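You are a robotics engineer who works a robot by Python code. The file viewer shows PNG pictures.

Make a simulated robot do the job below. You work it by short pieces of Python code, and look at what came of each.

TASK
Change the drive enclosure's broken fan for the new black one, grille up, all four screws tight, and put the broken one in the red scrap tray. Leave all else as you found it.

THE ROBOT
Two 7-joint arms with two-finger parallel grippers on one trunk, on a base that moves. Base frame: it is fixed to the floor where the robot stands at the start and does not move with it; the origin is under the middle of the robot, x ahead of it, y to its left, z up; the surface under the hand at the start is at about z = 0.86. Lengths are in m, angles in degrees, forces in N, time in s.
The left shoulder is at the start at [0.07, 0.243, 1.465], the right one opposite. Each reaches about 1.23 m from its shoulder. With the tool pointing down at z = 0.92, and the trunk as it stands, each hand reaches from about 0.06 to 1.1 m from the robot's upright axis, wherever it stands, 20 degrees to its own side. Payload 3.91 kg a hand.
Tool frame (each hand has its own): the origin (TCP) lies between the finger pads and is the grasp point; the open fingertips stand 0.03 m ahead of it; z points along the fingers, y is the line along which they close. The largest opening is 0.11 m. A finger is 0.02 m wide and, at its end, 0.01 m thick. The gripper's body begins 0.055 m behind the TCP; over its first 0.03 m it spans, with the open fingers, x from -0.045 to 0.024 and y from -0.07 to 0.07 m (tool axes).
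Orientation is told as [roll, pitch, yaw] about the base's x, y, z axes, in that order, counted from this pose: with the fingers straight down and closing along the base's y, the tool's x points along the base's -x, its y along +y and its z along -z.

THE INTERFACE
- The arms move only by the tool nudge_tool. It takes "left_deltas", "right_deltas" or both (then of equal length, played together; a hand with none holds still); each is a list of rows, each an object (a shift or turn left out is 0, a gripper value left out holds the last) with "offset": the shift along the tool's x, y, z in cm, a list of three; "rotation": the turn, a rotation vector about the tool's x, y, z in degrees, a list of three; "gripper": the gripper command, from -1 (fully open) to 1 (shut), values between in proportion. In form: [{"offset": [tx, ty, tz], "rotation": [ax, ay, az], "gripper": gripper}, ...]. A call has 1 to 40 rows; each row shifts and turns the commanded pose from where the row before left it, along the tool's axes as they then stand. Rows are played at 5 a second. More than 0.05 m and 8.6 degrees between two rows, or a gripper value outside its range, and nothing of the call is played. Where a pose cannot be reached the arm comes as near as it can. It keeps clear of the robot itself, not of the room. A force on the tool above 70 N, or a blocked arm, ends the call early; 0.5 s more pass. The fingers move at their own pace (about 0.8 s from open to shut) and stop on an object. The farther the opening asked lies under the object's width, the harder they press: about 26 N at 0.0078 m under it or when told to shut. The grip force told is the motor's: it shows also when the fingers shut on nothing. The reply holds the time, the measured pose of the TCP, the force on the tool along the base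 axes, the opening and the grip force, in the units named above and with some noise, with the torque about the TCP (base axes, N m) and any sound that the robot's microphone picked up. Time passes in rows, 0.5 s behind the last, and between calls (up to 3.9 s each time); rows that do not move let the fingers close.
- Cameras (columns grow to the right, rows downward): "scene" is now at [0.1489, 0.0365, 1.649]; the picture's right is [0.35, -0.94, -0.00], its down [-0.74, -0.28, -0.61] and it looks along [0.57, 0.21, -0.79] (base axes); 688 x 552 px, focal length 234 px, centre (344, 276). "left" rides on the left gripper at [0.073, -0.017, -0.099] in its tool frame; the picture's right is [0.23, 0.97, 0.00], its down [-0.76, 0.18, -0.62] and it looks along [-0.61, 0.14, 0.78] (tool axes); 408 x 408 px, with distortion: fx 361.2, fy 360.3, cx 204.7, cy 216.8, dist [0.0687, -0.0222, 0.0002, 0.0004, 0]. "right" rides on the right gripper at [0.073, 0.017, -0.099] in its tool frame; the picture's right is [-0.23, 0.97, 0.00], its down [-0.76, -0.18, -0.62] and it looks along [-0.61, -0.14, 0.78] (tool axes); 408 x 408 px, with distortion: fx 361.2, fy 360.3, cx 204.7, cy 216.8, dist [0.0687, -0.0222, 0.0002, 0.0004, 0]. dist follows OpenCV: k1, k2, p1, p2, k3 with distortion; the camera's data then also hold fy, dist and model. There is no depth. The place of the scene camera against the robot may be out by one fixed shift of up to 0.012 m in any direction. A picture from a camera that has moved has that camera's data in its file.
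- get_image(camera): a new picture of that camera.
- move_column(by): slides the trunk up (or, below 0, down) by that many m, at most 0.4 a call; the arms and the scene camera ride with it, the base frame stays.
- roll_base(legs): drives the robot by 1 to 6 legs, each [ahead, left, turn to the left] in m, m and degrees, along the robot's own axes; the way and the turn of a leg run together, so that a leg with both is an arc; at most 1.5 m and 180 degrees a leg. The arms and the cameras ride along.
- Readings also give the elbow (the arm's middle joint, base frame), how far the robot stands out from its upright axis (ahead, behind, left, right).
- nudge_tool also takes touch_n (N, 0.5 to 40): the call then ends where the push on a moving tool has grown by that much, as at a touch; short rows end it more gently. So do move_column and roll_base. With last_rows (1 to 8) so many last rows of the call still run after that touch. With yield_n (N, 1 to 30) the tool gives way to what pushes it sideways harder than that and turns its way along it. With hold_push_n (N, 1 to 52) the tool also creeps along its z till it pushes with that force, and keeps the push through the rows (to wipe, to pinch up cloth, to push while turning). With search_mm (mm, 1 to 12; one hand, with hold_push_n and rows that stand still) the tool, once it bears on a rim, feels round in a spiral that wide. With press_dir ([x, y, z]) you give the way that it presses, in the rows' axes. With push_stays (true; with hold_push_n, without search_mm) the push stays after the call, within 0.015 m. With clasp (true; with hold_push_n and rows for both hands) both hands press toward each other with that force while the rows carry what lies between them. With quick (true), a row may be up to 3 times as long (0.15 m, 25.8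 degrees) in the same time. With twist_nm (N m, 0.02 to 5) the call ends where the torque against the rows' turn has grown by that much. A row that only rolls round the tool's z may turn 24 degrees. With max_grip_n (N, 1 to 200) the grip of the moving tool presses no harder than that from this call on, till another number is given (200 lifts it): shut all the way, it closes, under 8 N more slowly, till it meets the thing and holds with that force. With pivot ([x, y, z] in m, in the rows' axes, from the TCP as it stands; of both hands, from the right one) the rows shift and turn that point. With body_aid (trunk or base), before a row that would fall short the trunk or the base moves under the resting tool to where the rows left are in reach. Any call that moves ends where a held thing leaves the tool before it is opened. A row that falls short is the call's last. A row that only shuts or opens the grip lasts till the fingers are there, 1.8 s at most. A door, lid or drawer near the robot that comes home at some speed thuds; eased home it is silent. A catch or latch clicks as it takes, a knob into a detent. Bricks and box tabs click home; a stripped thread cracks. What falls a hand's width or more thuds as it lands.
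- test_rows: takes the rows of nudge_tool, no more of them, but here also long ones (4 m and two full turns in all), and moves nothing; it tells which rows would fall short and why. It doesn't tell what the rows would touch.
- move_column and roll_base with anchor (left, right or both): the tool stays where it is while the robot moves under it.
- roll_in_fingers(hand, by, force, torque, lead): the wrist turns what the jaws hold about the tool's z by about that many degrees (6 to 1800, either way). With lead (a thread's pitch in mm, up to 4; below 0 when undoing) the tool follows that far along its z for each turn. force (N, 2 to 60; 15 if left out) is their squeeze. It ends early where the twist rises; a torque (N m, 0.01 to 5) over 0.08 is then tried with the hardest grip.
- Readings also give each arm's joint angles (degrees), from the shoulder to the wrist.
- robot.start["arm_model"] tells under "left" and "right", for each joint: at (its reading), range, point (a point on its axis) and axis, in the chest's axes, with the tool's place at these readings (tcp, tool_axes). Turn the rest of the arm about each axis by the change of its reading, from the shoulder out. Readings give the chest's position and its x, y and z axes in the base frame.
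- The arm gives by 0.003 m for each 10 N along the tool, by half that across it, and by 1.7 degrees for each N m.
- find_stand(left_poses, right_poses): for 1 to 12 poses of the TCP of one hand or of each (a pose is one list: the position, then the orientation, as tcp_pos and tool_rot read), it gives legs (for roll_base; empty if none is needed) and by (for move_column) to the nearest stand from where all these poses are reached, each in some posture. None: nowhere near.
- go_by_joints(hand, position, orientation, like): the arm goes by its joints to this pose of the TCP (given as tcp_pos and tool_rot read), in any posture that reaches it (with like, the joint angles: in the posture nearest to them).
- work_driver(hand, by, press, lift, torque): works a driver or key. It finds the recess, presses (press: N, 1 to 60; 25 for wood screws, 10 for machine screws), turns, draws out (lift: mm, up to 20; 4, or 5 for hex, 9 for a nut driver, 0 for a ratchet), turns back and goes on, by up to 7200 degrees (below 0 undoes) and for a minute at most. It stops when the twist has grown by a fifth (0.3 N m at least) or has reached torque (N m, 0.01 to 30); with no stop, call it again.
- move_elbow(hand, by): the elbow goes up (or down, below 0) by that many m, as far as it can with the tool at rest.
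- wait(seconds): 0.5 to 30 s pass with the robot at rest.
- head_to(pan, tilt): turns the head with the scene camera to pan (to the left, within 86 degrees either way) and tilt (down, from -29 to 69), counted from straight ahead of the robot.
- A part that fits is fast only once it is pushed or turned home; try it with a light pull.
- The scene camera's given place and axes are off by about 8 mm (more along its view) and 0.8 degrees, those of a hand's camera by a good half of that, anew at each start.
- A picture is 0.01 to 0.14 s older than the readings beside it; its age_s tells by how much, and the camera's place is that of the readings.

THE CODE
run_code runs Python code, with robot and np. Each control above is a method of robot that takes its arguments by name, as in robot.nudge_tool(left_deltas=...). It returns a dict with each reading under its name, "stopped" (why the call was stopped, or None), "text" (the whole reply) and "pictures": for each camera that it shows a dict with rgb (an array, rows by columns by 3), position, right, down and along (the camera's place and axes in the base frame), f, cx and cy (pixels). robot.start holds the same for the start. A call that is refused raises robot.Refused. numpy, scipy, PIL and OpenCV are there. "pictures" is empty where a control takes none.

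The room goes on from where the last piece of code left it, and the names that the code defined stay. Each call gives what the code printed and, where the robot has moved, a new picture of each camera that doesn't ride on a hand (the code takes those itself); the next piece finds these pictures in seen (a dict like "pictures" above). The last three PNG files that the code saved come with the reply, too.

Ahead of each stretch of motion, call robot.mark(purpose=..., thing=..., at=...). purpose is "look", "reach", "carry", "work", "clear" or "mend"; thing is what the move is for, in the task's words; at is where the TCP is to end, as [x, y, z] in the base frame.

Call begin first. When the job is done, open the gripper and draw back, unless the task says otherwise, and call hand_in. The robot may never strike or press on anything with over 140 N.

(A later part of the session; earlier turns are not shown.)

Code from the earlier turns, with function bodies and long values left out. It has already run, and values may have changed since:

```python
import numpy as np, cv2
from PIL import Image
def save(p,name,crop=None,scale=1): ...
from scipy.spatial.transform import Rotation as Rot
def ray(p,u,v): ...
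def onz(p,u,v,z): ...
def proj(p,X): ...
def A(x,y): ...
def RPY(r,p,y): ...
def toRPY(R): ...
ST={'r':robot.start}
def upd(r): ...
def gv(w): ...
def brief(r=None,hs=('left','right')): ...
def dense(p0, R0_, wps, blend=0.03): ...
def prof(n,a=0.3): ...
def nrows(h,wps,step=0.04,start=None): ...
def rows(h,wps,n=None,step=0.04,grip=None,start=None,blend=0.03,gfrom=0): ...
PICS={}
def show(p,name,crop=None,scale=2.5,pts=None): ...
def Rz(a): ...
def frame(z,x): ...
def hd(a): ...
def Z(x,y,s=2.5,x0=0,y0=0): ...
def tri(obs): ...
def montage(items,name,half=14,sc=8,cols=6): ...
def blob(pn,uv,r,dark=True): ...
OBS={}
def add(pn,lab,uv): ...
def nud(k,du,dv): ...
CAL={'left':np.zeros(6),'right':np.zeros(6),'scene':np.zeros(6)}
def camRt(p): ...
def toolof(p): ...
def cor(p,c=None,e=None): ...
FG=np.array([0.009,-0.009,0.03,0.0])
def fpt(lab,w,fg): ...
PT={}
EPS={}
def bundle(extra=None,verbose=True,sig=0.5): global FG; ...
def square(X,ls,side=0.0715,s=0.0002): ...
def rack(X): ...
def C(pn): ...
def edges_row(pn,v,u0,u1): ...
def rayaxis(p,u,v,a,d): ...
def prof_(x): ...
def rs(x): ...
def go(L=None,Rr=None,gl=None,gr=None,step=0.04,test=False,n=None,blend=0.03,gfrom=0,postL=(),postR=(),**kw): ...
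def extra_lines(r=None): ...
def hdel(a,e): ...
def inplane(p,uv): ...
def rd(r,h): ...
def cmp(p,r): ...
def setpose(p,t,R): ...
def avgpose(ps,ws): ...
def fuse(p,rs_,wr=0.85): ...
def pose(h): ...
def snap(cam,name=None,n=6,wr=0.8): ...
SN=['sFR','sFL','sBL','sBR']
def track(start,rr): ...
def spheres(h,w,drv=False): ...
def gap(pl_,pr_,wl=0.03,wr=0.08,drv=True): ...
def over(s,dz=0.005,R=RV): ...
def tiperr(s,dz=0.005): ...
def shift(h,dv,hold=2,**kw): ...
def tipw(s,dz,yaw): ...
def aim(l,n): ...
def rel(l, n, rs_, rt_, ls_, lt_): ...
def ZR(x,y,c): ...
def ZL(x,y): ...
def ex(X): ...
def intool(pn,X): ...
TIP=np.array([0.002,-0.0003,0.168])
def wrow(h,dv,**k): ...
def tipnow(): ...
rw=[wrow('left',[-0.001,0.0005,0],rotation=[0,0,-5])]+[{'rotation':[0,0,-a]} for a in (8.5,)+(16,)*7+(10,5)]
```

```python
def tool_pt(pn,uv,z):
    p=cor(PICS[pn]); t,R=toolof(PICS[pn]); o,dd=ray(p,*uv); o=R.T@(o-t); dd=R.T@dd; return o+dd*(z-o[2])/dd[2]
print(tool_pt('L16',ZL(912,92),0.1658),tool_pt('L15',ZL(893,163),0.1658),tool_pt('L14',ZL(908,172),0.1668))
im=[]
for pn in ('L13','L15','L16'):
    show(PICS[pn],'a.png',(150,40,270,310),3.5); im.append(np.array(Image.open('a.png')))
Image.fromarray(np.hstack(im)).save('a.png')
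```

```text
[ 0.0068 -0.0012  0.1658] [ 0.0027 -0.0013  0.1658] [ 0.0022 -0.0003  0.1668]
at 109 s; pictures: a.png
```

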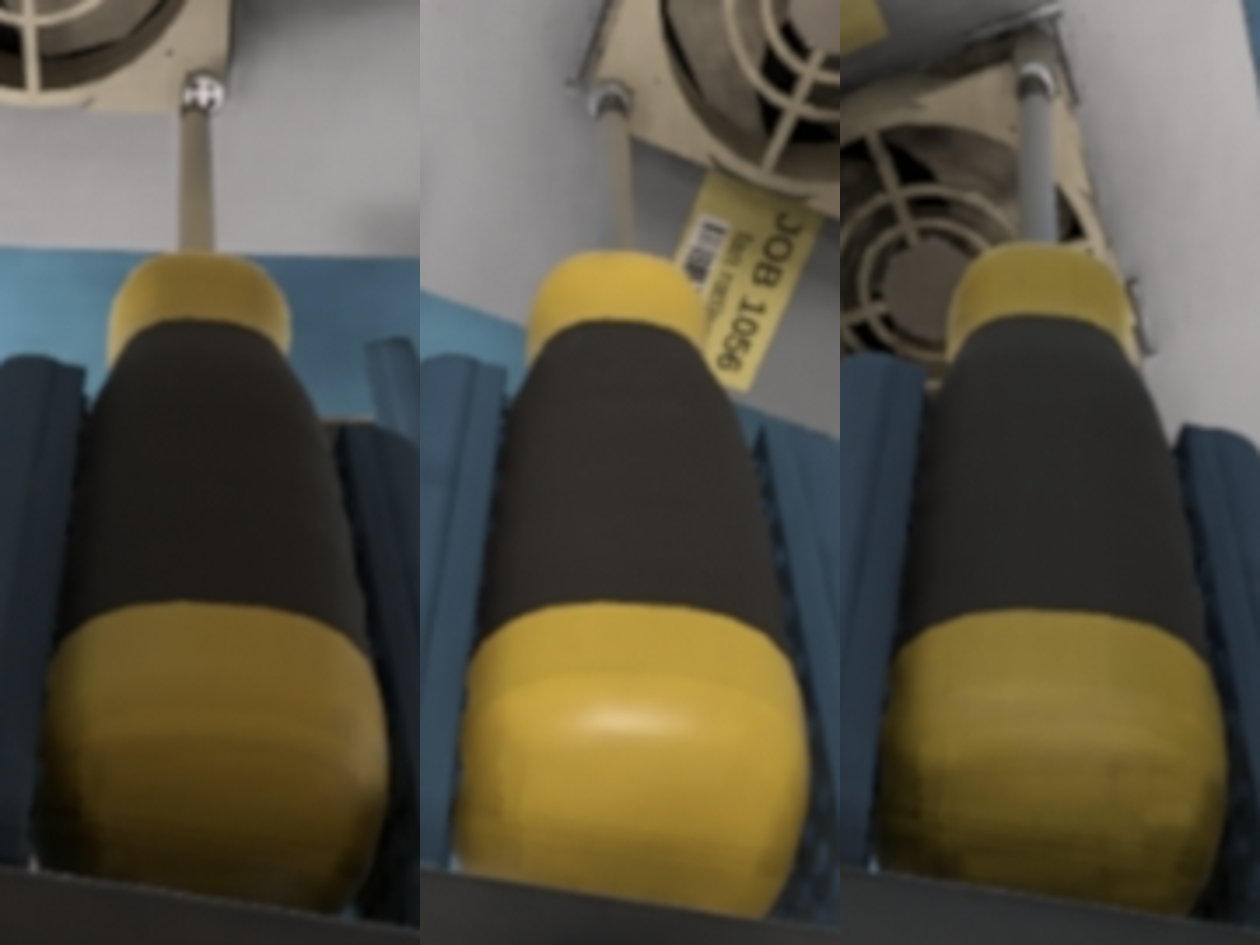

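```python
TIP=np.array([0.0065,-0.0007,0.168])
def tip_rows(s,yaw1,dz=0.004,up=0.011,maxrot=8.3):
    tl,Rl=pose('left'); tp=tl+Rl@TIP; y0=toRPY(Rl)[2]; E0=Rot.from_matrix(Rl@RPY(0,0,y0).T).as_rotvec()
    if y0>100: y0-=360
    n=max(10,int(np.ceil(abs(yaw1-y0)/maxrot/0.85)))
    top=max(tp[2]+0.008,s[2]+up)
    poses=[(np.r_[tp[:2],(tp[2]+top)/2],Rl),(np.r_[tp[:2],top],Rl)]
    for k,(u,w) in enumerate(zip(prof(n,0.15),prof(n,0.35))):
        R=Rot.from_rotvec(E0*(1-u)).as_matrix()@RPY(0,0,y0+(yaw1-y0)*u)
        z=top+(s[2]+dz-top)*np.clip((k+1-(n-4))/4,0,1)
        poses.append((np.r_[tp[:2]+(s[:2]-tp[:2])*w,z],R))
    out=[]; p,R=tl,Rl
    for q,Q in poses:
        q=q-Q@TIP; out.append({'offset':list(map(float,R.T@(q-p)*100)),'rotation':list(map(float,Rot.from_matrix(R.T@Q).as_rotvec(degrees=True)))}); p,R=q,Q
    return out+[{},{}],p
rw,pe=tip_rows(PT['sBR'],-150); print(len(rw),robot.test_rows(left_deltas=rw)['text'])
robot.mark(purpose='reach',thing='back-right screw',at=list(pe))
r=upd(robot.nudge_tool(left_deltas=rw)); brief(); extra_lines(); print(tiperr(PT['sBR'],0.004),r['left_elbow'])
aim('sBR',17)
```

```text
36 every row is in reach
t 116.3 stopped: None
  left [0.702, 0.1285, 1.1318] [0.1, 0.0, -149.8] F [0.2, -0.6, -0.3] T [-0.02, 0.01, -0.01] w 0.0291 gf 25.2 q [78.8, -3.5, -92.1, 83.8, 78.6, -87.1, -72.1]
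  right [0.5639, 0.0941, 1.0113] [0.0, -35.1, 34.8] F [0.3, -0.9, 0.4] T [-0.02, 0.02, -0.01] w 0.0903 gf 0.1 q [5.4, 75.5, -41.3, 134.6, 30.4, -48.2, 41.3]
   > stops so far: 1
[ 0.001  -0.0024 -0.0034] [0.5498, 0.6135, 1.3567]
crop (144, 191) (180, 55)
at 116 s; pictures: scene, aim.png
```

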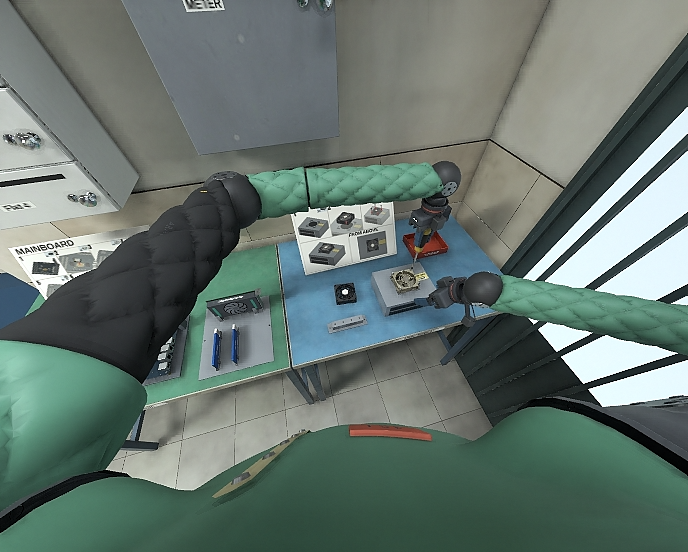

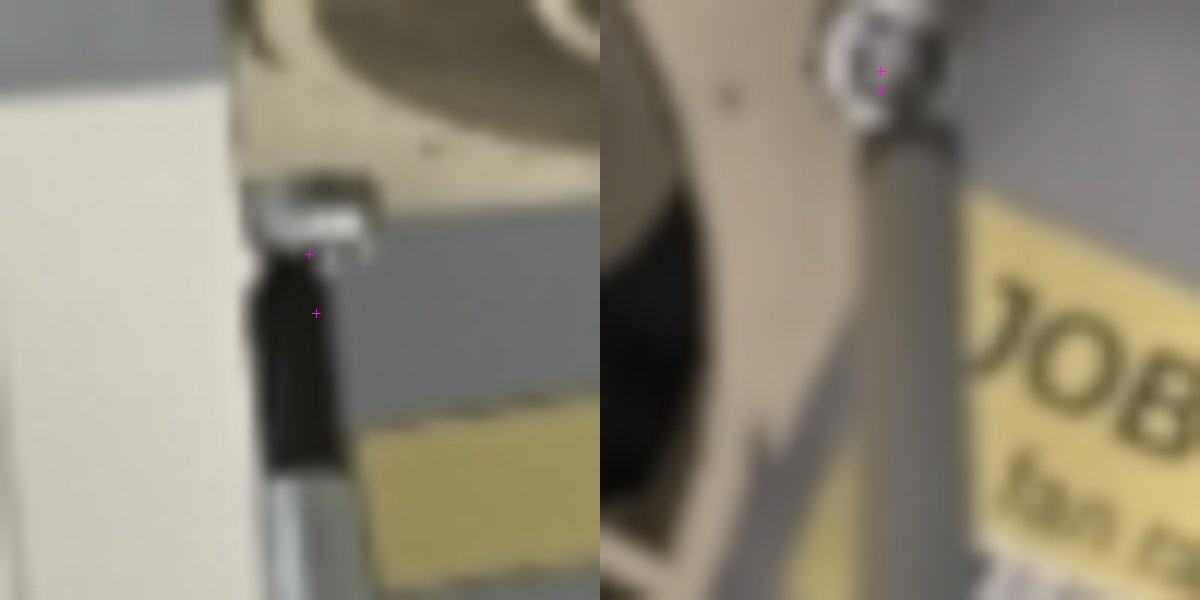

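```python
c=(144,191)
dv,e_=rel('sBR',17,ZR(312,252,c),ZR(285,254,c),ZL(885,58),ZL(908,120)); print(dv,e_)
print(tool_pt('L17',ZL(908,120),0.168),tool_pt('L17',ZL(885,58),0.1688))
tl,Rl=pose('left'); print(Rl.T@(PT['sBR']+dv-tl))
show(PICS['L17'],'l.png')
```

```text
[-0.0015 -0.0028  0.0008] [0.4, 0.4]
[ 0.0047 -0.0009  0.168 ] [ 0.0075 -0.0029  0.1688]
[ 0.0041 -0.0016  0.1678]
at 116 s; pictures: l.png
```

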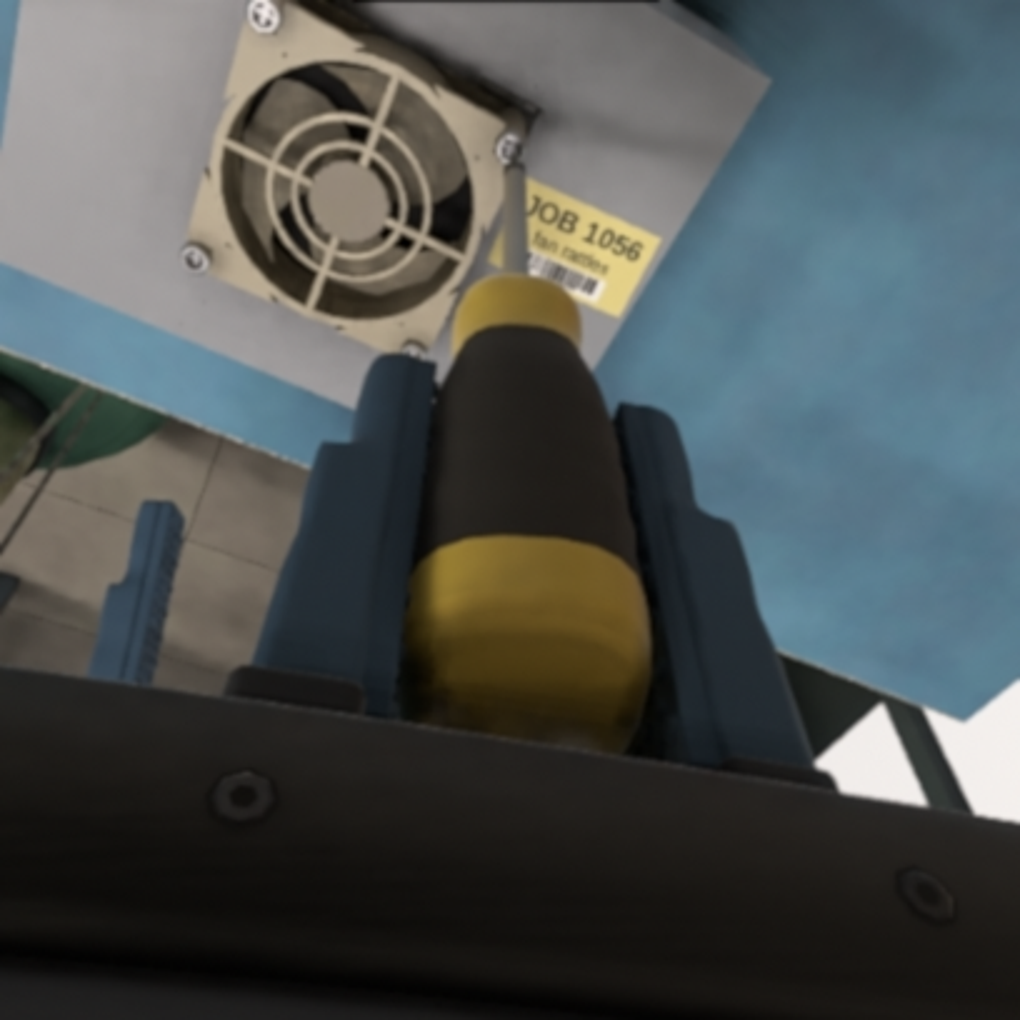

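```python
TIP=np.array([0.0048,-0.0008,0.168])
def setin(dv,n=6):
    return upd(robot.nudge_tool(left_deltas=[wrow('left',[-dv[0],-dv[1],0.0004 if dv[2]<0.002 else -0.001]),{}]+[wrow('left',[0,0,-0.0012])]*n,touch_n=3))
robot.mark(purpose='work',thing='back-right screw, loosen',at=list(PT['sBR']+[0,0,0.166]))
r=setin(dv,5); brief(hs=['left']); print(tipnow()-PT['sBR'])
aim('sBR',18)
```

```text
t 118.3 stopped: stopped in row 7 (left hand): the force on the tool changed by as much as was asked; the commanded pose now lies on the row's line, as far along as the tool got
  left [0.7022, 0.1332, 1.1293] [0.0, -0.1, -149.8] F [-1.4, -0.2, -1.0] T [-0.1, 0.1, 0.0] w 0.0291 gf 25.5 q [78.6, -3.3, -92.0, 83.7, 78.6, -87.0, -72.4]
[-0.0007  0.0016 -0.0019]
crop (145, 190) (180, 55)
at 118 s; pictures: scene, aim.png
```

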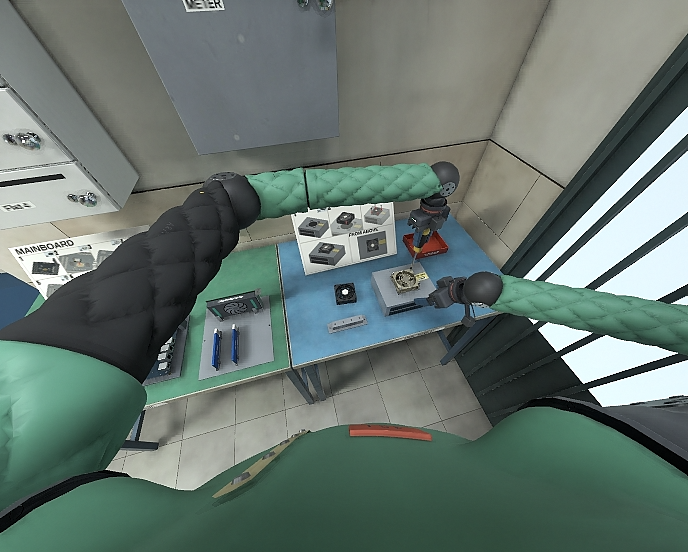

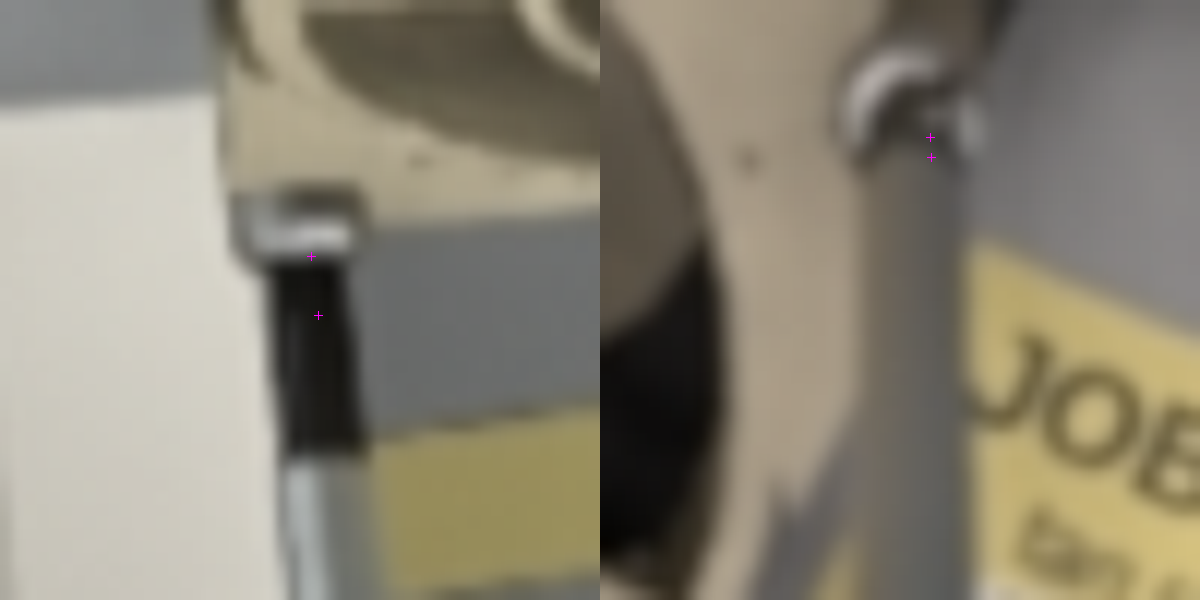

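```python
def stroke_rows(total,tip0,tip1,per=8.0,lead=2):
    n=int(np.ceil(abs(total)/per/0.88)); out=[{} for i in range(lead)]
    p=-np.r_[tip0[:2],0]; R=np.eye(3)
    for u,w in zip(prof(n,0.12),np.arange(1,n+1)/n):
        Q=Rz(total*u); q=-Q@np.r_[tip0[:2]+(tip1[:2]-tip0[:2])*w,0]
        out.append({'offset':list(map(float,R.T@(q-p)*100)),'rotation':list(map(float,Rot.from_matrix(R.T@Q).as_rotvec(degrees=True)))}); p,R=q,Q
    return out
r=upd(robot.nudge_tool(left_deltas=stroke_rows(-185,TIP,np.zeros(3)),hold_push_n=10,twist_nm=0.07)); brief(hs=['left']); extra_lines(); print(pose('left')[0]-PT['sBR'])
aim('sBR',19)
```

```text
t 121.8 stopped: stopped in row 16 (left hand): the torque grew by the amount asked; the commanded pose is now the measured one
  left [0.7083, 0.1322, 1.1287] [-0.2, -0.4, -72.7] F [-1.0, 0.1, -0.6] T [-0.05, 0.1, 0.0] w 0.0291 gf 25.5 q [72.8, -3.5, -85.4, 83.0, 72.0, -92.7, 2.5]
   > stops so far: 1
   > stopped in row 16 (left hand): the torque grew by the amount asked; the commanded pose is now the measured one
[ 0.0019 -0.0023  0.1655]
crop (145, 191) (180, 55)
at 122 s; pictures: scene, aim.png
```

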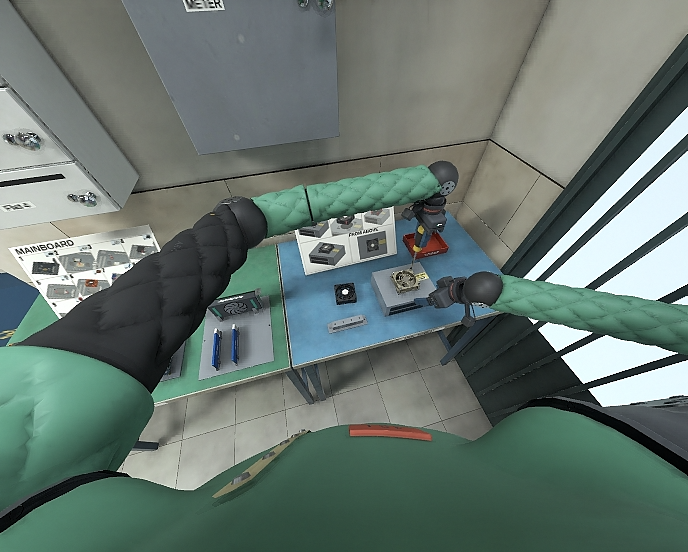

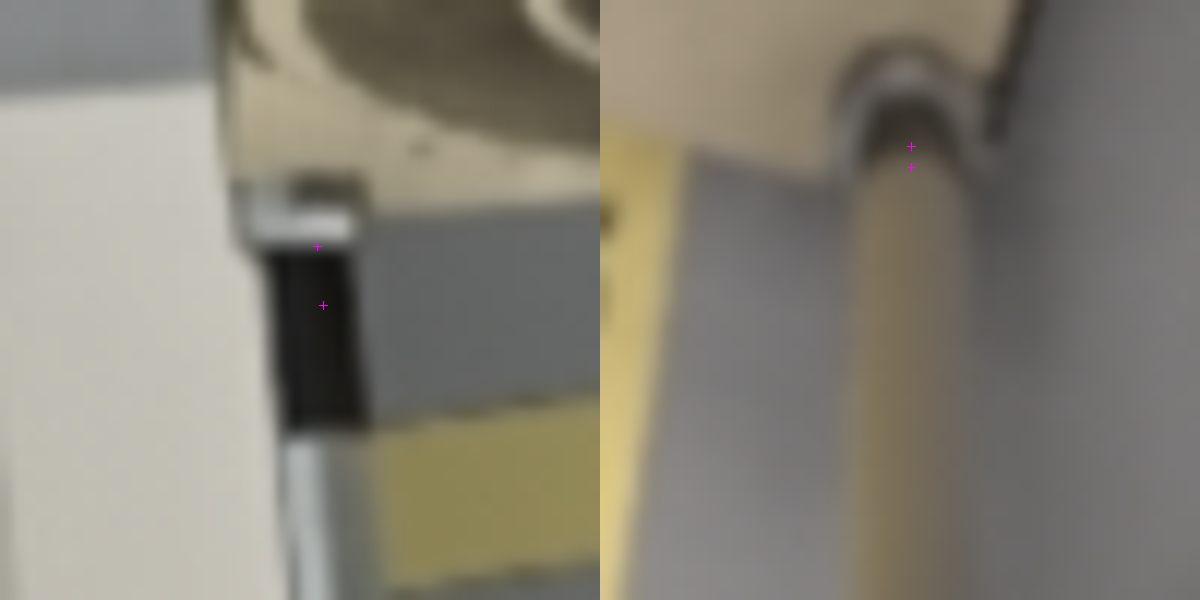

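```python
print(tool_pt('L19',ZL(908,128),0.1655))
r=upd(robot.nudge_tool(left_deltas=stroke_rows(-115,np.array([0.003,-0.0005,0]),np.zeros(3)),hold_push_n=10,twist_nm=0.2)); brief(hs=['left']); extra_lines(); print(pose('left')[0]-PT['sBR'])
aim('sBR',20)
```

```text
[ 0.0049 -0.0009  0.1655]
t 126.1 stopped: None
  left [0.7075, 0.1346, 1.1285] [0.2, -0.3, 42.3] F [0.4, 1.9, 7.4] T [0.32, -0.02, 0.0] w 0.0291 gf 25.7 q [60.9, -5.9, -71.7, 83.0, 56.9, -105.0, 112.0]
   > stops so far: 1
[0.0011 0.0001 0.1653]
crop (145, 190) (180, 55)
at 126 s; pictures: scene, aim.png
```

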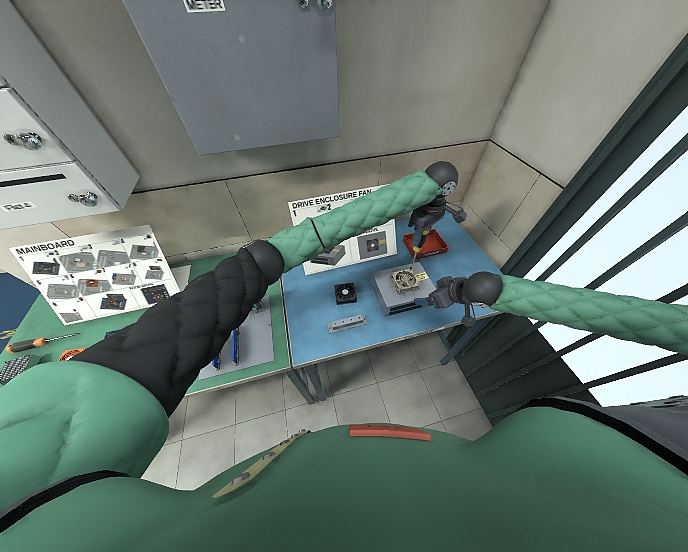

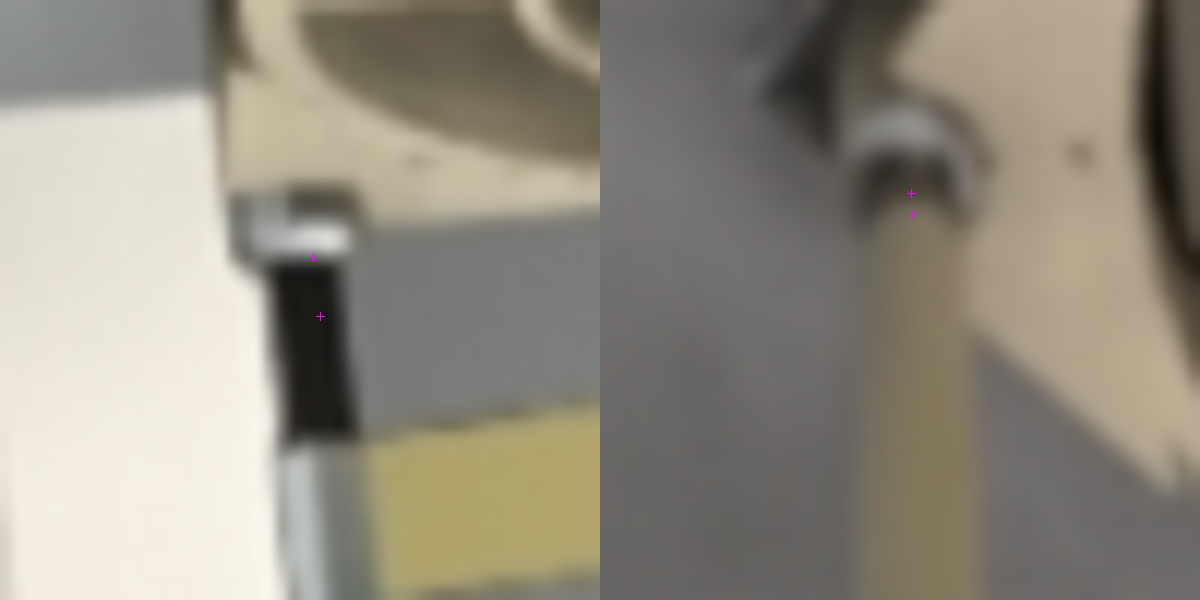

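```python
t_=tool_pt('L20',ZL(913,168),0.1655); print(t_)
TIP=np.array([0.003,-0.0005,0.168])
def cpose(h,w=0.9):
    t,R=pose(h); r=ST['r']; F=np.array(r[h+'_ft_force'])+[0,0,w]; T=np.array(r[h+'_torque'])
    if np.linalg.norm(F)<2.5: return t,R
    Ft=R.T@F; return t-R@(Ft*[0.00015,0.00015,0.0003]),Rot.from_rotvec(-1.7*T,degrees=True).as_matrix()@R
def tip_rows(s,yaw1,dz=0.004,up=0.011,maxrot=8.3):
    tl,Rl=cpose('left'); tp=tl+Rl@TIP; y0=toRPY(Rl)[2]; E0=Rot.from_matrix(Rl@RPY(0,0,y0).T).as_rotvec()
    if y0>100: y0-=360
    n=max(10,int(np.ceil(abs(yaw1-y0)/maxrot/0.85)))
    top=max(tp[2]+0.008,s[2]+up)
    poses=[(np.r_[tp[:2],(tp[2]+top)/2],Rl),(np.r_[tp[:2],top],Rl)]
    for k,(u,w) in enumerate(zip(prof(n,0.15),prof(n,0.35))):
        R=Rot.from_rotvec(E0*(1-u)).as_matrix()@RPY(0,0,y0+(yaw1-y0)*u)
        z=top+(s[2]+dz-top)*np.clip((k+1-(n-4))/4,0,1)
        poses.append((np.r_[tp[:2]+(s[:2]-tp[:2])*w,z],R))
    out=[]; p,R=tl,Rl
    for q,Q in poses:
        q=q-Q@TIP; out.append({'offset':list(map(float,R.T@(q-p)*100)),'rotation':list(map(float,Rot.from_matrix(R.T@Q).as_rotvec(degrees=True)))}); p,R=q,Q
    return out+[{},{}],p
rw,pe=tip_rows(PT['sBL'],-150,dz=0.003); print(len(rw),robot.test_rows(left_deltas=rw)['text'])
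robot.mark(purpose='reach',thing='back-left screw',at=list(pe))
r=upd(robot.nudge_tool(left_deltas=rw)); brief(); extra_lines(); print(tiperr(PT['sBL'],0.003),r['left_elbow'])
aim('sBL',21)
```

```text
[ 0.0028 -0.0001  0.1655]
32 every row is in reach
t 132.7 stopped: None
  left [0.683, 0.1999, 1.1318] [-0.2, -0.2, -149.7] F [-0.6, 1.1, -0.2] T [0.01, -0.01, 0.01] w 0.0291 gf 25.9 q [77.4, 4.3, -90.5, 92.6, 77.2, -89.0, -71.2]
  right [0.5646, 0.0932, 1.0118] [-0.1, -35.0, 34.8] F [0.8, 0.6, -0.4] T [0.02, 0.02, -0.03] w 0.0903 gf 0.1 q [5.4, 75.6, -41.3, 134.7, 30.5, -48.1, 41.4]
   > stops so far: 1
[-0.0011 -0.0009 -0.0026] [0.5382, 0.6877, 1.3424]
crop (235, 183) (180, 55)
at 133 s; pictures: scene, aim.png
```

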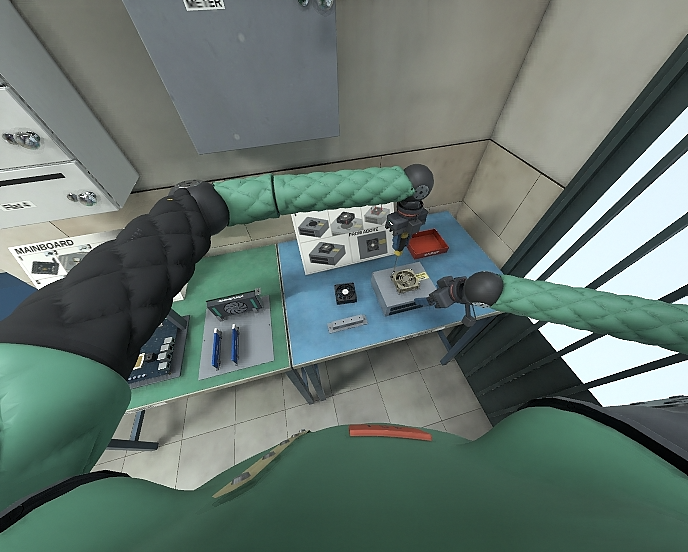

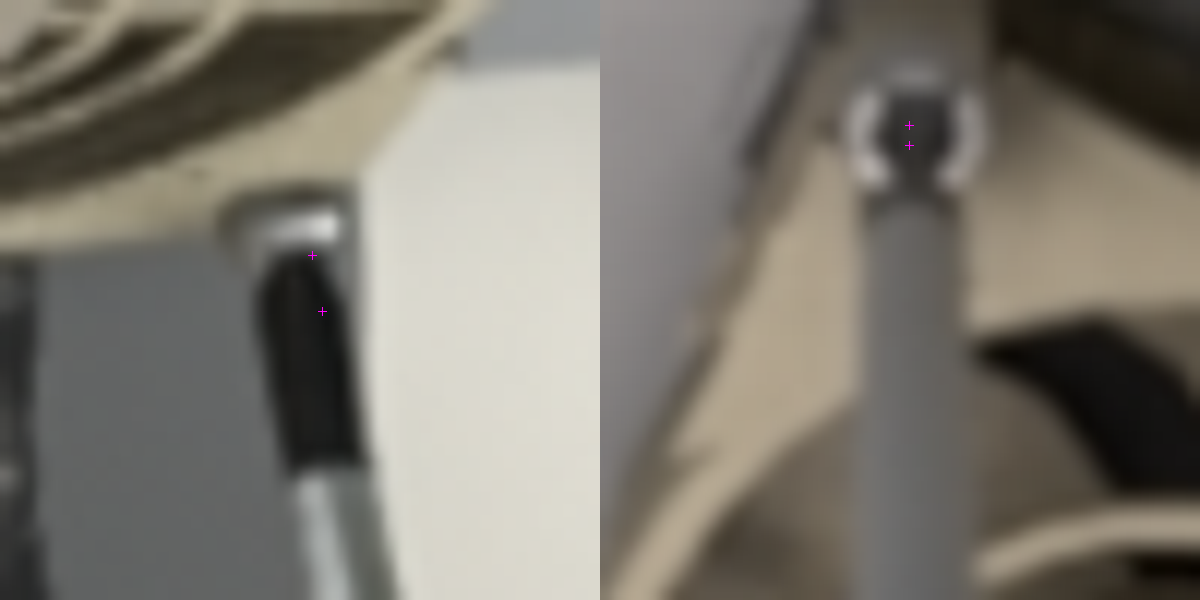

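```python
c=(235,183)
dv,e_=rel('sBL',21,ZR(298,254,c),ZR(295,252,c),ZL(915,133),ZL(912,178)); print(dv,e_)
t_=tool_pt('L21',ZL(912,178),0.168); print(t_); TIP=t_.copy()
robot.mark(purpose='work',thing='back-left screw, loosen',at=list(PT['sBL']+[0,0,0.166]))
r=setin(dv*[0.85,0.85,1],5); brief(hs=['left']); print(tipnow()-PT['sBL'])
aim('sBL',22)
```

```text
[-0.0018 -0.0015  0.0006] [0.0, 0.0]
[0.0016 0.0001 0.168 ]
t 134.7 stopped: stopped in row 7 (left hand): the force on the tool changed by as much as was asked; the commanded pose now lies on the row's line, as far along as the tool got
  left [0.6847, 0.2022, 1.1294] [-0.2, -0.2, -149.7] F [0.6, -0.3, -0.3] T [-0.01, -0.03, 0.0] w 0.0291 gf 25.4 q [77.3, 4.3, -90.6, 92.4, 77.0, -88.9, -71.3]
[-0.0003  0.0002 -0.002 ]
crop (235, 183) (180, 55)
at 135 s; pictures: scene, aim.png
```

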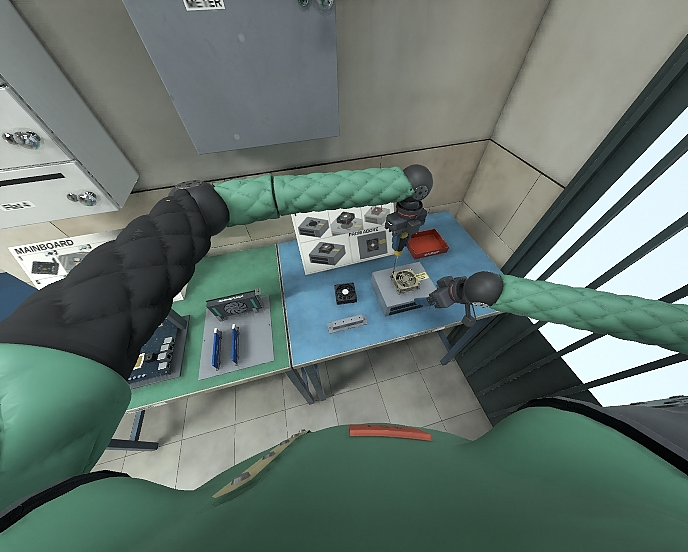

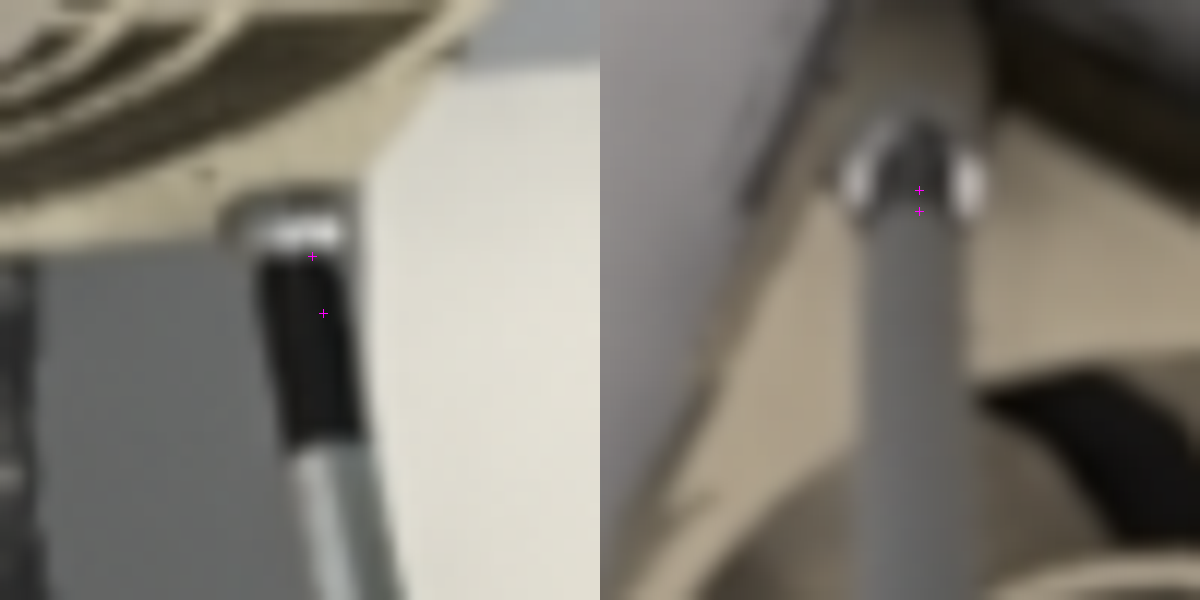

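```python
r=upd(robot.nudge_tool(left_deltas=stroke_rows(-190,TIP,np.zeros(3)),hold_push_n=10,twist_nm=0.2)); brief(hs=['left']); extra_lines(); print(pose('left')[0]-PT['sBL'])
aim('sBL',23)
```

```text
t 140.8 stopped: None
  left [0.6856, 0.2035, 1.1296] [-0.3, -0.4, 40.0] F [0.8, 0.8, 10.6] T [0.09, -0.25, 0.02] w 0.0291 gf 26.1 q [58.2, 1.3, -69.5, 92.7, 56.6, -107.5, 110.0]
   > stops so far: 1
[-0.      0.0006  0.1662]
crop (235, 183) (180, 55)
at 141 s; pictures: scene, aim.png
```

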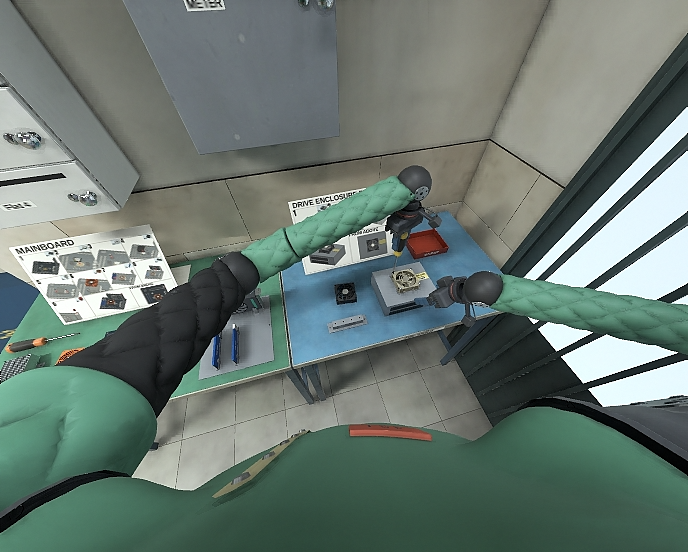

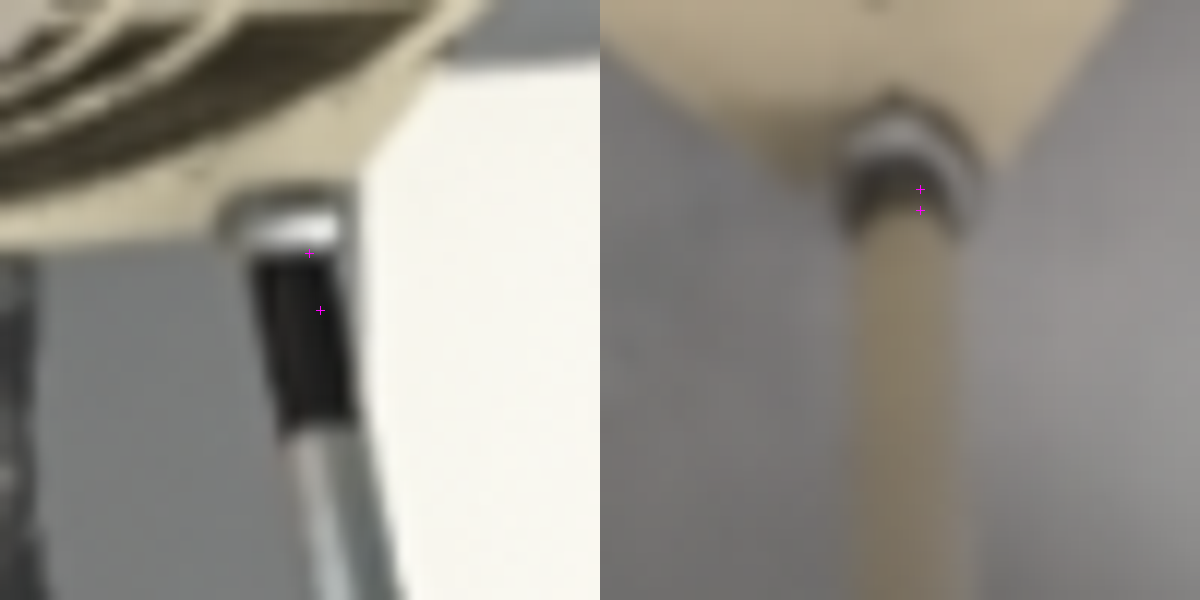

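```python
TIP=np.array([0.0016,0.0,0.168])
RG=RPY(0,0,18); FZ=0.0295
cl=cpose('left'); tr,Rr_=pose('right')
PARK=(np.array([0.56,0.64,1.17]),RPY(0,0,10))
a_=rows('left',[(cl[0]+[0,0,0.025],cl[1]),PARK],20,start=cl,blend=0.012)+[{}]*4
pg=PT['sFL']+[0,0,FZ+0.014]
b_=[{}]*8+rows('right',[(pg+[-0.012,-0.02,0.012],RPY(0,-9,22)),(pg,RG)],14,grip=gv(0.018))+[{}]*2
TL=track(cl,a_); TR=track((tr,Rr_),b_)
g=[gap(x,y,wr=0.09) for x,y in zip(TL,TR)]; print(np.round(g,3)); print(np.round([(x[0]+x[1]@[0,0,0.03])[2] for x in TR[8:]],3))
tt=robot.test_rows(left_deltas=a_,right_deltas=b_)['text']; print(tt)
if tt=='every row is in reach' and min(g)>0.04:
    robot.mark(purpose='reach',thing='front-left screw',at=list(pg))
    r=upd(robot.nudge_tool(left_deltas=a_,right_deltas=b_)); brief(); extra_lines(); print(r['left_elbow'],r['right_elbow'],pg)
    pr=snap('right','R24'); show(pr,'r.png',pts=proj(C('R24'),[PT[l] for l in SN]))
```

```text
[0.124 0.127 0.132 0.139 0.148 0.162 0.179 0.199 0.22  0.241 0.261 0.278 0.288 0.3   0.311 0.32  0.325 0.328 0.33  0.328 0.326 0.325 0.325 0.325]
[0.987 0.987 0.987 0.987 0.987 0.988 0.988 0.988 0.988 0.986 0.982 0.979 0.977 0.977 0.977 0.977]
every row is in reach
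t 146.5 stopped: None
  left [0.5569, 0.6392, 1.1684] [0.0, 0.1, 10.2] F [-0.5, -0.3, -1.1] T [0.0, -0.02, 0.01] w 0.0291 gf 25.4 q [67.9, 53.3, -76.7, 126.0, 76.3, -93.8, 71.0]
  right [0.615, 0.1809, 1.0071] [0.0, -0.3, 18.3] F [0.7, -0.8, -0.7] T [0.0, 0.0, 0.01] w 0.0182 gf 0.1 q [27.4, 51.3, -46.6, 121.8, 54.3, -97.2, 45.2]
   > stops so far: 1
[0.2725, 1.0553, 1.3375] [0.3556, -0.2513, 1.1601] [0.6174 0.1821 1.0069]
at 146 s; pictures: scene, r.png
```

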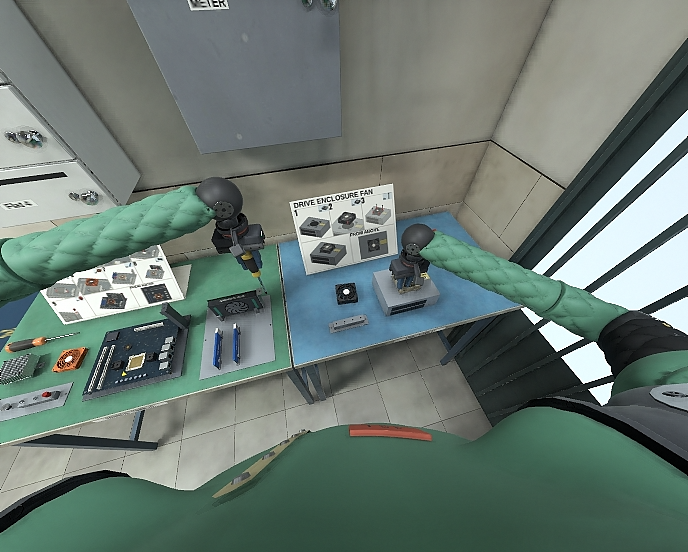

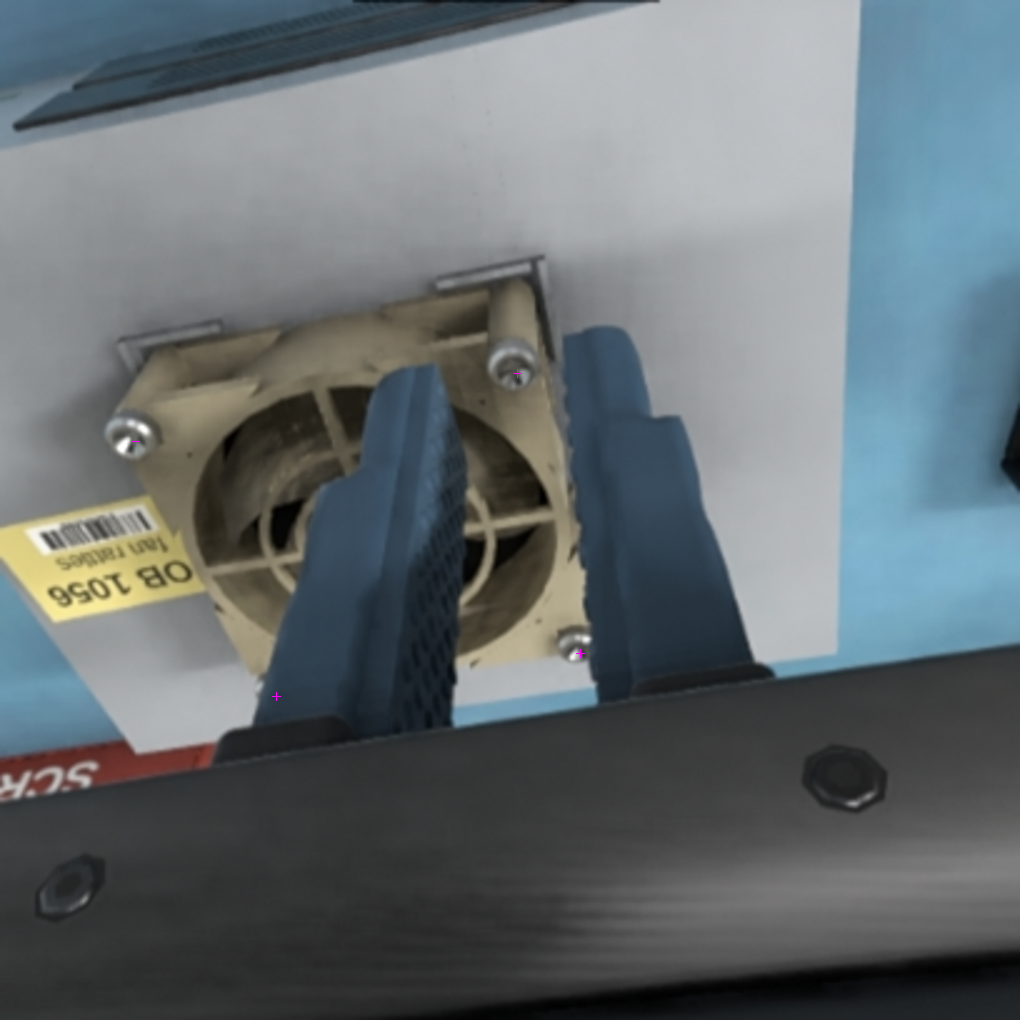

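```python
pr=snap('right','R24')
add('R24','sFL+',Z(513,372)); add('R24','sFR+',Z(131,441)); add('R24','sBL+',Z(576,650)); add('R24','eBR',Z(136,754)); add('R24','lab2',Z(54,622)); add('R24','lab4',Z(147,497))
add('R24','f-n',Z(436,365)); add('R24','f-f',Z(467,465)); add('R24','f+n',Z(564,336))
montage([(k[0],k[1],v) for k,v in OBS.items() if k[0] in('R24',)],'a.png',half=14,sc=9,cols=5)
```

```text
at 146 s; pictures: a.png
```

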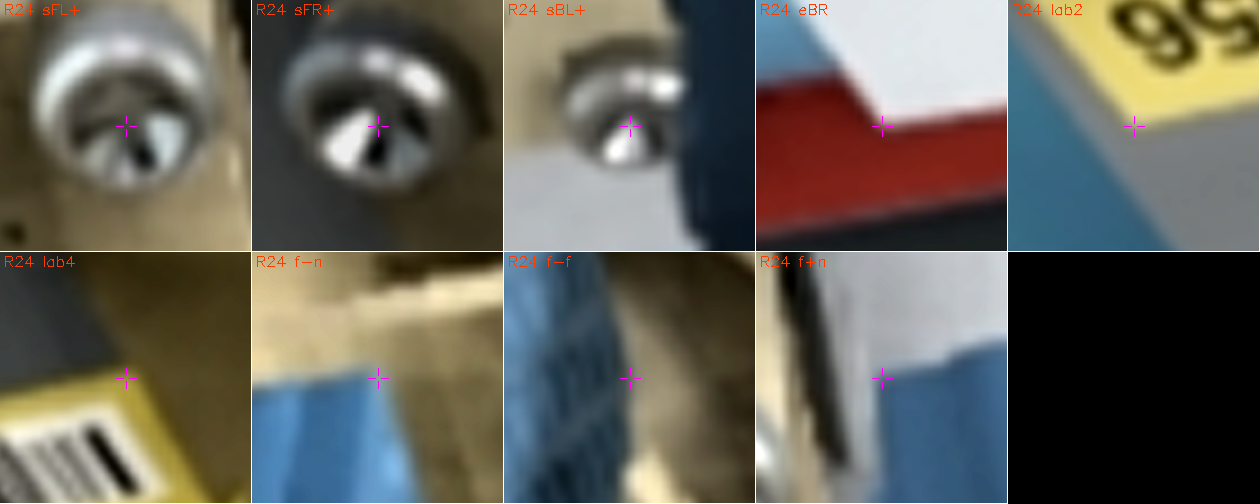

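```python
OBS.pop(('R24','lab4')); OBS.pop(('R24','f-f')); nud(('R24','f-n'),0,-0.6); nud(('R24','sFL+'),0,-0.5); nud(('R24','sFR+'),-0.5,-0.3)
for l,dz in (('sFL',.0005),('sFR',.0005),('sBL',.0003)): PT[l+'+']=PT[l]+[0,0,dz]
def ex(X):
    r=rack(X)+square(X,['n1','n2','n3','n4'],s=0.0004)+square(X,SN,s=0.0002)+[(X[l][2]-X['eBR'][2])/0.0003 for l in ('lab1','lab2','lab3','lab4','eFR','eFL')]
    for l,dz in (('sFL',.0005),('sFR',.0005),('sBL',.0003)): r+=list((X[l+'+']-X[l]-[0,0,dz])/0.0002)
    return r
bundle(ex,verbose=False); print(CAL['right'][:3]*1000,np.degrees(CAL['right'][3:]),FG,EPS['R24'],[PT[l] for l in SN],PT['eBR'])
print(intool('R24',PT['sFL+']))
q=intool('R24',PT['sFL+']); t,R=pose('right'); dv=R@q; print(dv)
rw=[wrow('right',[dv[0]*0.5,dv[1]*0.5,-0.003],rotation=[0,0,0]),wrow('right',[dv[0]*0.5,dv[1]*0.5,-0.005]),wrow('right',[0,0,-0.004])]+[wrow('right',[0,0,-0.0012])]*8+[wrow('right',[0,0,0.0006])]
r=upd(robot.nudge_tool(right_deltas=rw,touch_n=3,last_rows=1)); brief(hs=['right']); extra_lines()
pr=snap('right','R25'); show(pr,'r.png',(150,110,270,230),8)
```

```text
[-0.2896  1.821   0.9915] [ 0.1067  0.0652 -0.0453] [ 0.0097 -0.0093  0.0288  0.001 ] [ 0.0004  0.0003  0.0001 -0.0003  0.001   0.0001] [array([0.6381, 0.1137, 0.9633]), array([0.6172, 0.182 , 0.9634]), array([0.6855, 0.2028, 0.9634]), array([0.7063, 0.1344, 0.9632])] [0.7675 0.0855 0.9351]
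[-0.0015 -0.0003  0.0432]
[ 0.0018  0.0002 -0.0432]
t 149.4 stopped: None
  right [0.6181, 0.1798, 0.9901] [0.0, -0.3, 18.3] F [0.5, -0.3, -0.2] T [0.01, 0.03, 0.0] w 0.0182 gf 0.0 q [26.7, 51.1, -47.1, 120.5, 53.3, -95.8, 44.5]
   > a touch in row 10; it went on from row 12
   > stops so far: 1
at 149 s; pictures: scene, r.png
```

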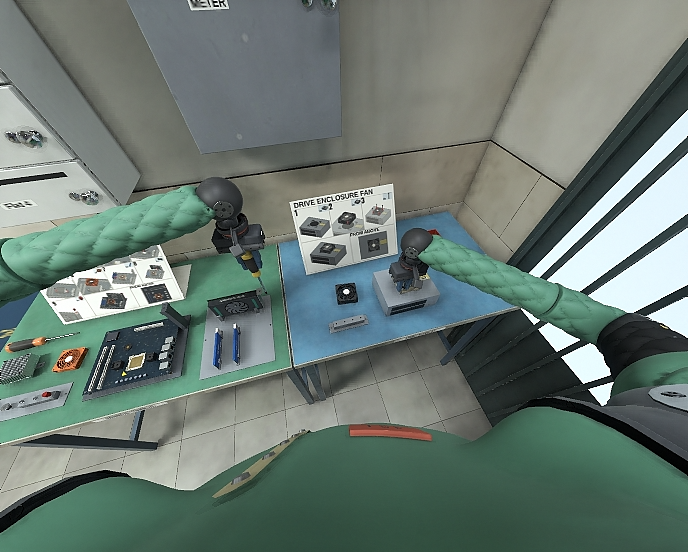

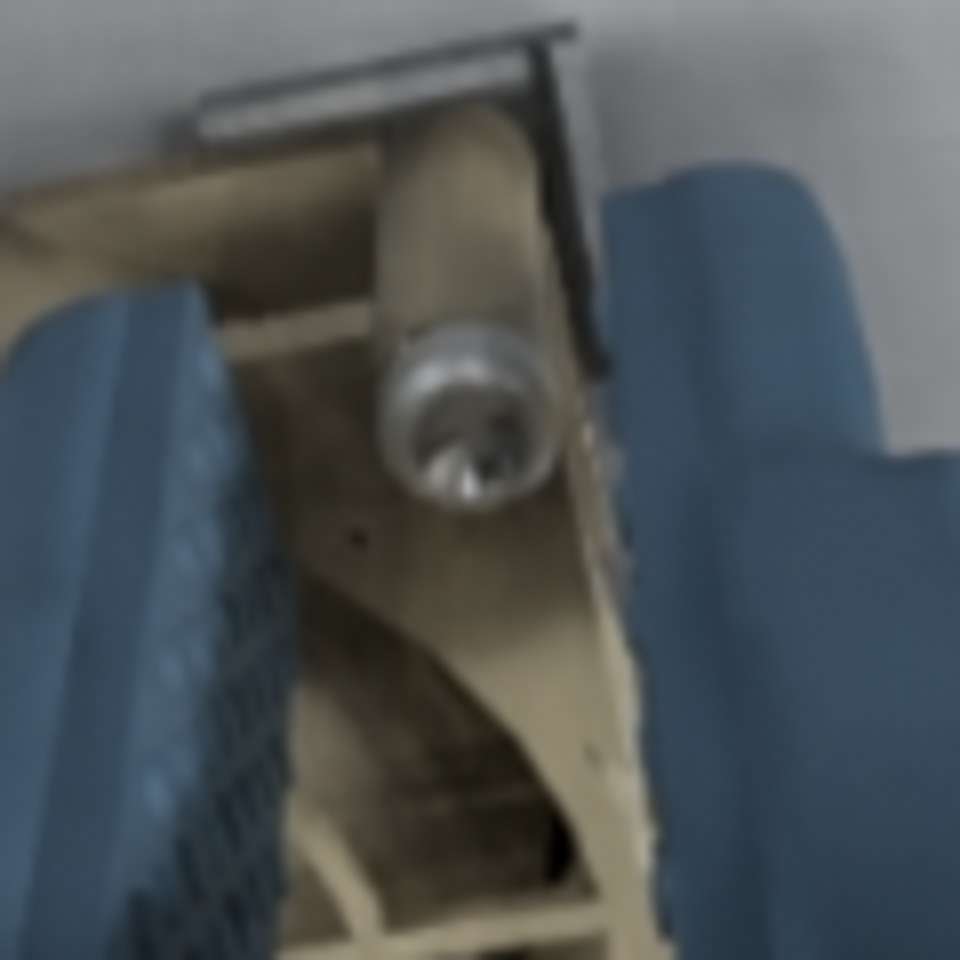

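```python
q=tool_pt('R25',Z(470,438,8,150,110),0.0262); print(q, tool_pt('R25',Z(470,438,8,150,110),0.0272))
t,R=pose('right'); print(R.T@(PT['sFL+']-t))
```

```text
[-0.0001  0.0014  0.0262] [-0.0007  0.0013  0.0272]
[0.0003 0.0024 0.0262]
at 149 s; pictures: none, as the robot has not moved
```

```python
robot.mark(purpose='work',thing='front-left screw, spin out',at=list(PT['sFL']+[0,0,0.032]))
r=upd(robot.nudge_tool(right_deltas=[{'offset':[0,0.12,0],'gripper':gv(0.014)}])); brief(hs=['right'])
r=upd(robot.roll_in_fingers(hand='right',by=-1800,force=15,lead=-0.7)); print(r['text'])
pr=snap('right','R26'); show(pr,'r.png',(130,90,290,250),6)
```

```text
t 150.2 stopped: None
  right [0.618, 0.1822, 0.9906] [0.1, -0.2, 18.3] F [0.2, -0.3, -0.4] T [-0.01, -0.01, 0.0] w 0.0145 gf 0.0 q [26.8, 50.9, -47.2, 120.5, 53.3, -96.0, 44.5]
t: 219.2
left_tcp_pos: [0.5568, 0.6391, 1.1684]
left_tool_rot: [0.0, 0.1, 10.2]
left_ft_force: [0.3, 0.0, -0.9]
left_torque: [0.01, -0.01, -0.06]
left_grip_width: 0.0291
left_grip_force: 25.9
left_joint angles: [67.9, 53.3, -76.7, 126.0, 76.3, -93.8, 71.1]
left_elbow: [0.2725, 1.0553, 1.3375]
right_tcp_pos: [0.6178, 0.1821, 0.9988]
right_tool_rot: [0.1, -0.2, -131.1]
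right_ft_force: [0.5, 0.7, -0.5]
right_torque: [0.0, 0.0, -0.06]
right_grip_width: 0.0078
right_grip_force: 17.7
right_joint angles: [47.6, 57.8, -72.5, 121.0, 61.1, -84.8, -157.8]
right_elbow: [0.4164, -0.2769, 1.2579]
trunk travel left (down, up): [-0.909, 0.031]
robot x, y, heading: [-0.0098, 0.3403, 10.3]
stands out: [0.684, 0.27, 0.74, 0.77]
chest position: [0.0022, 0.3435, 1.4632]
chest axes: [[0.9848, 0.1732, -0.0081], [-0.1732, 0.9849, 0.0004], [0.0081, 0.0011, 1.0]]
head pan, tilt: [-8.1, 52.0]
stops so far: 1
fingers rolled: -1110.0
strokes: 7
stopped: it has come off its thread and is still held
at 219 s; pictures: scene, r.png
```

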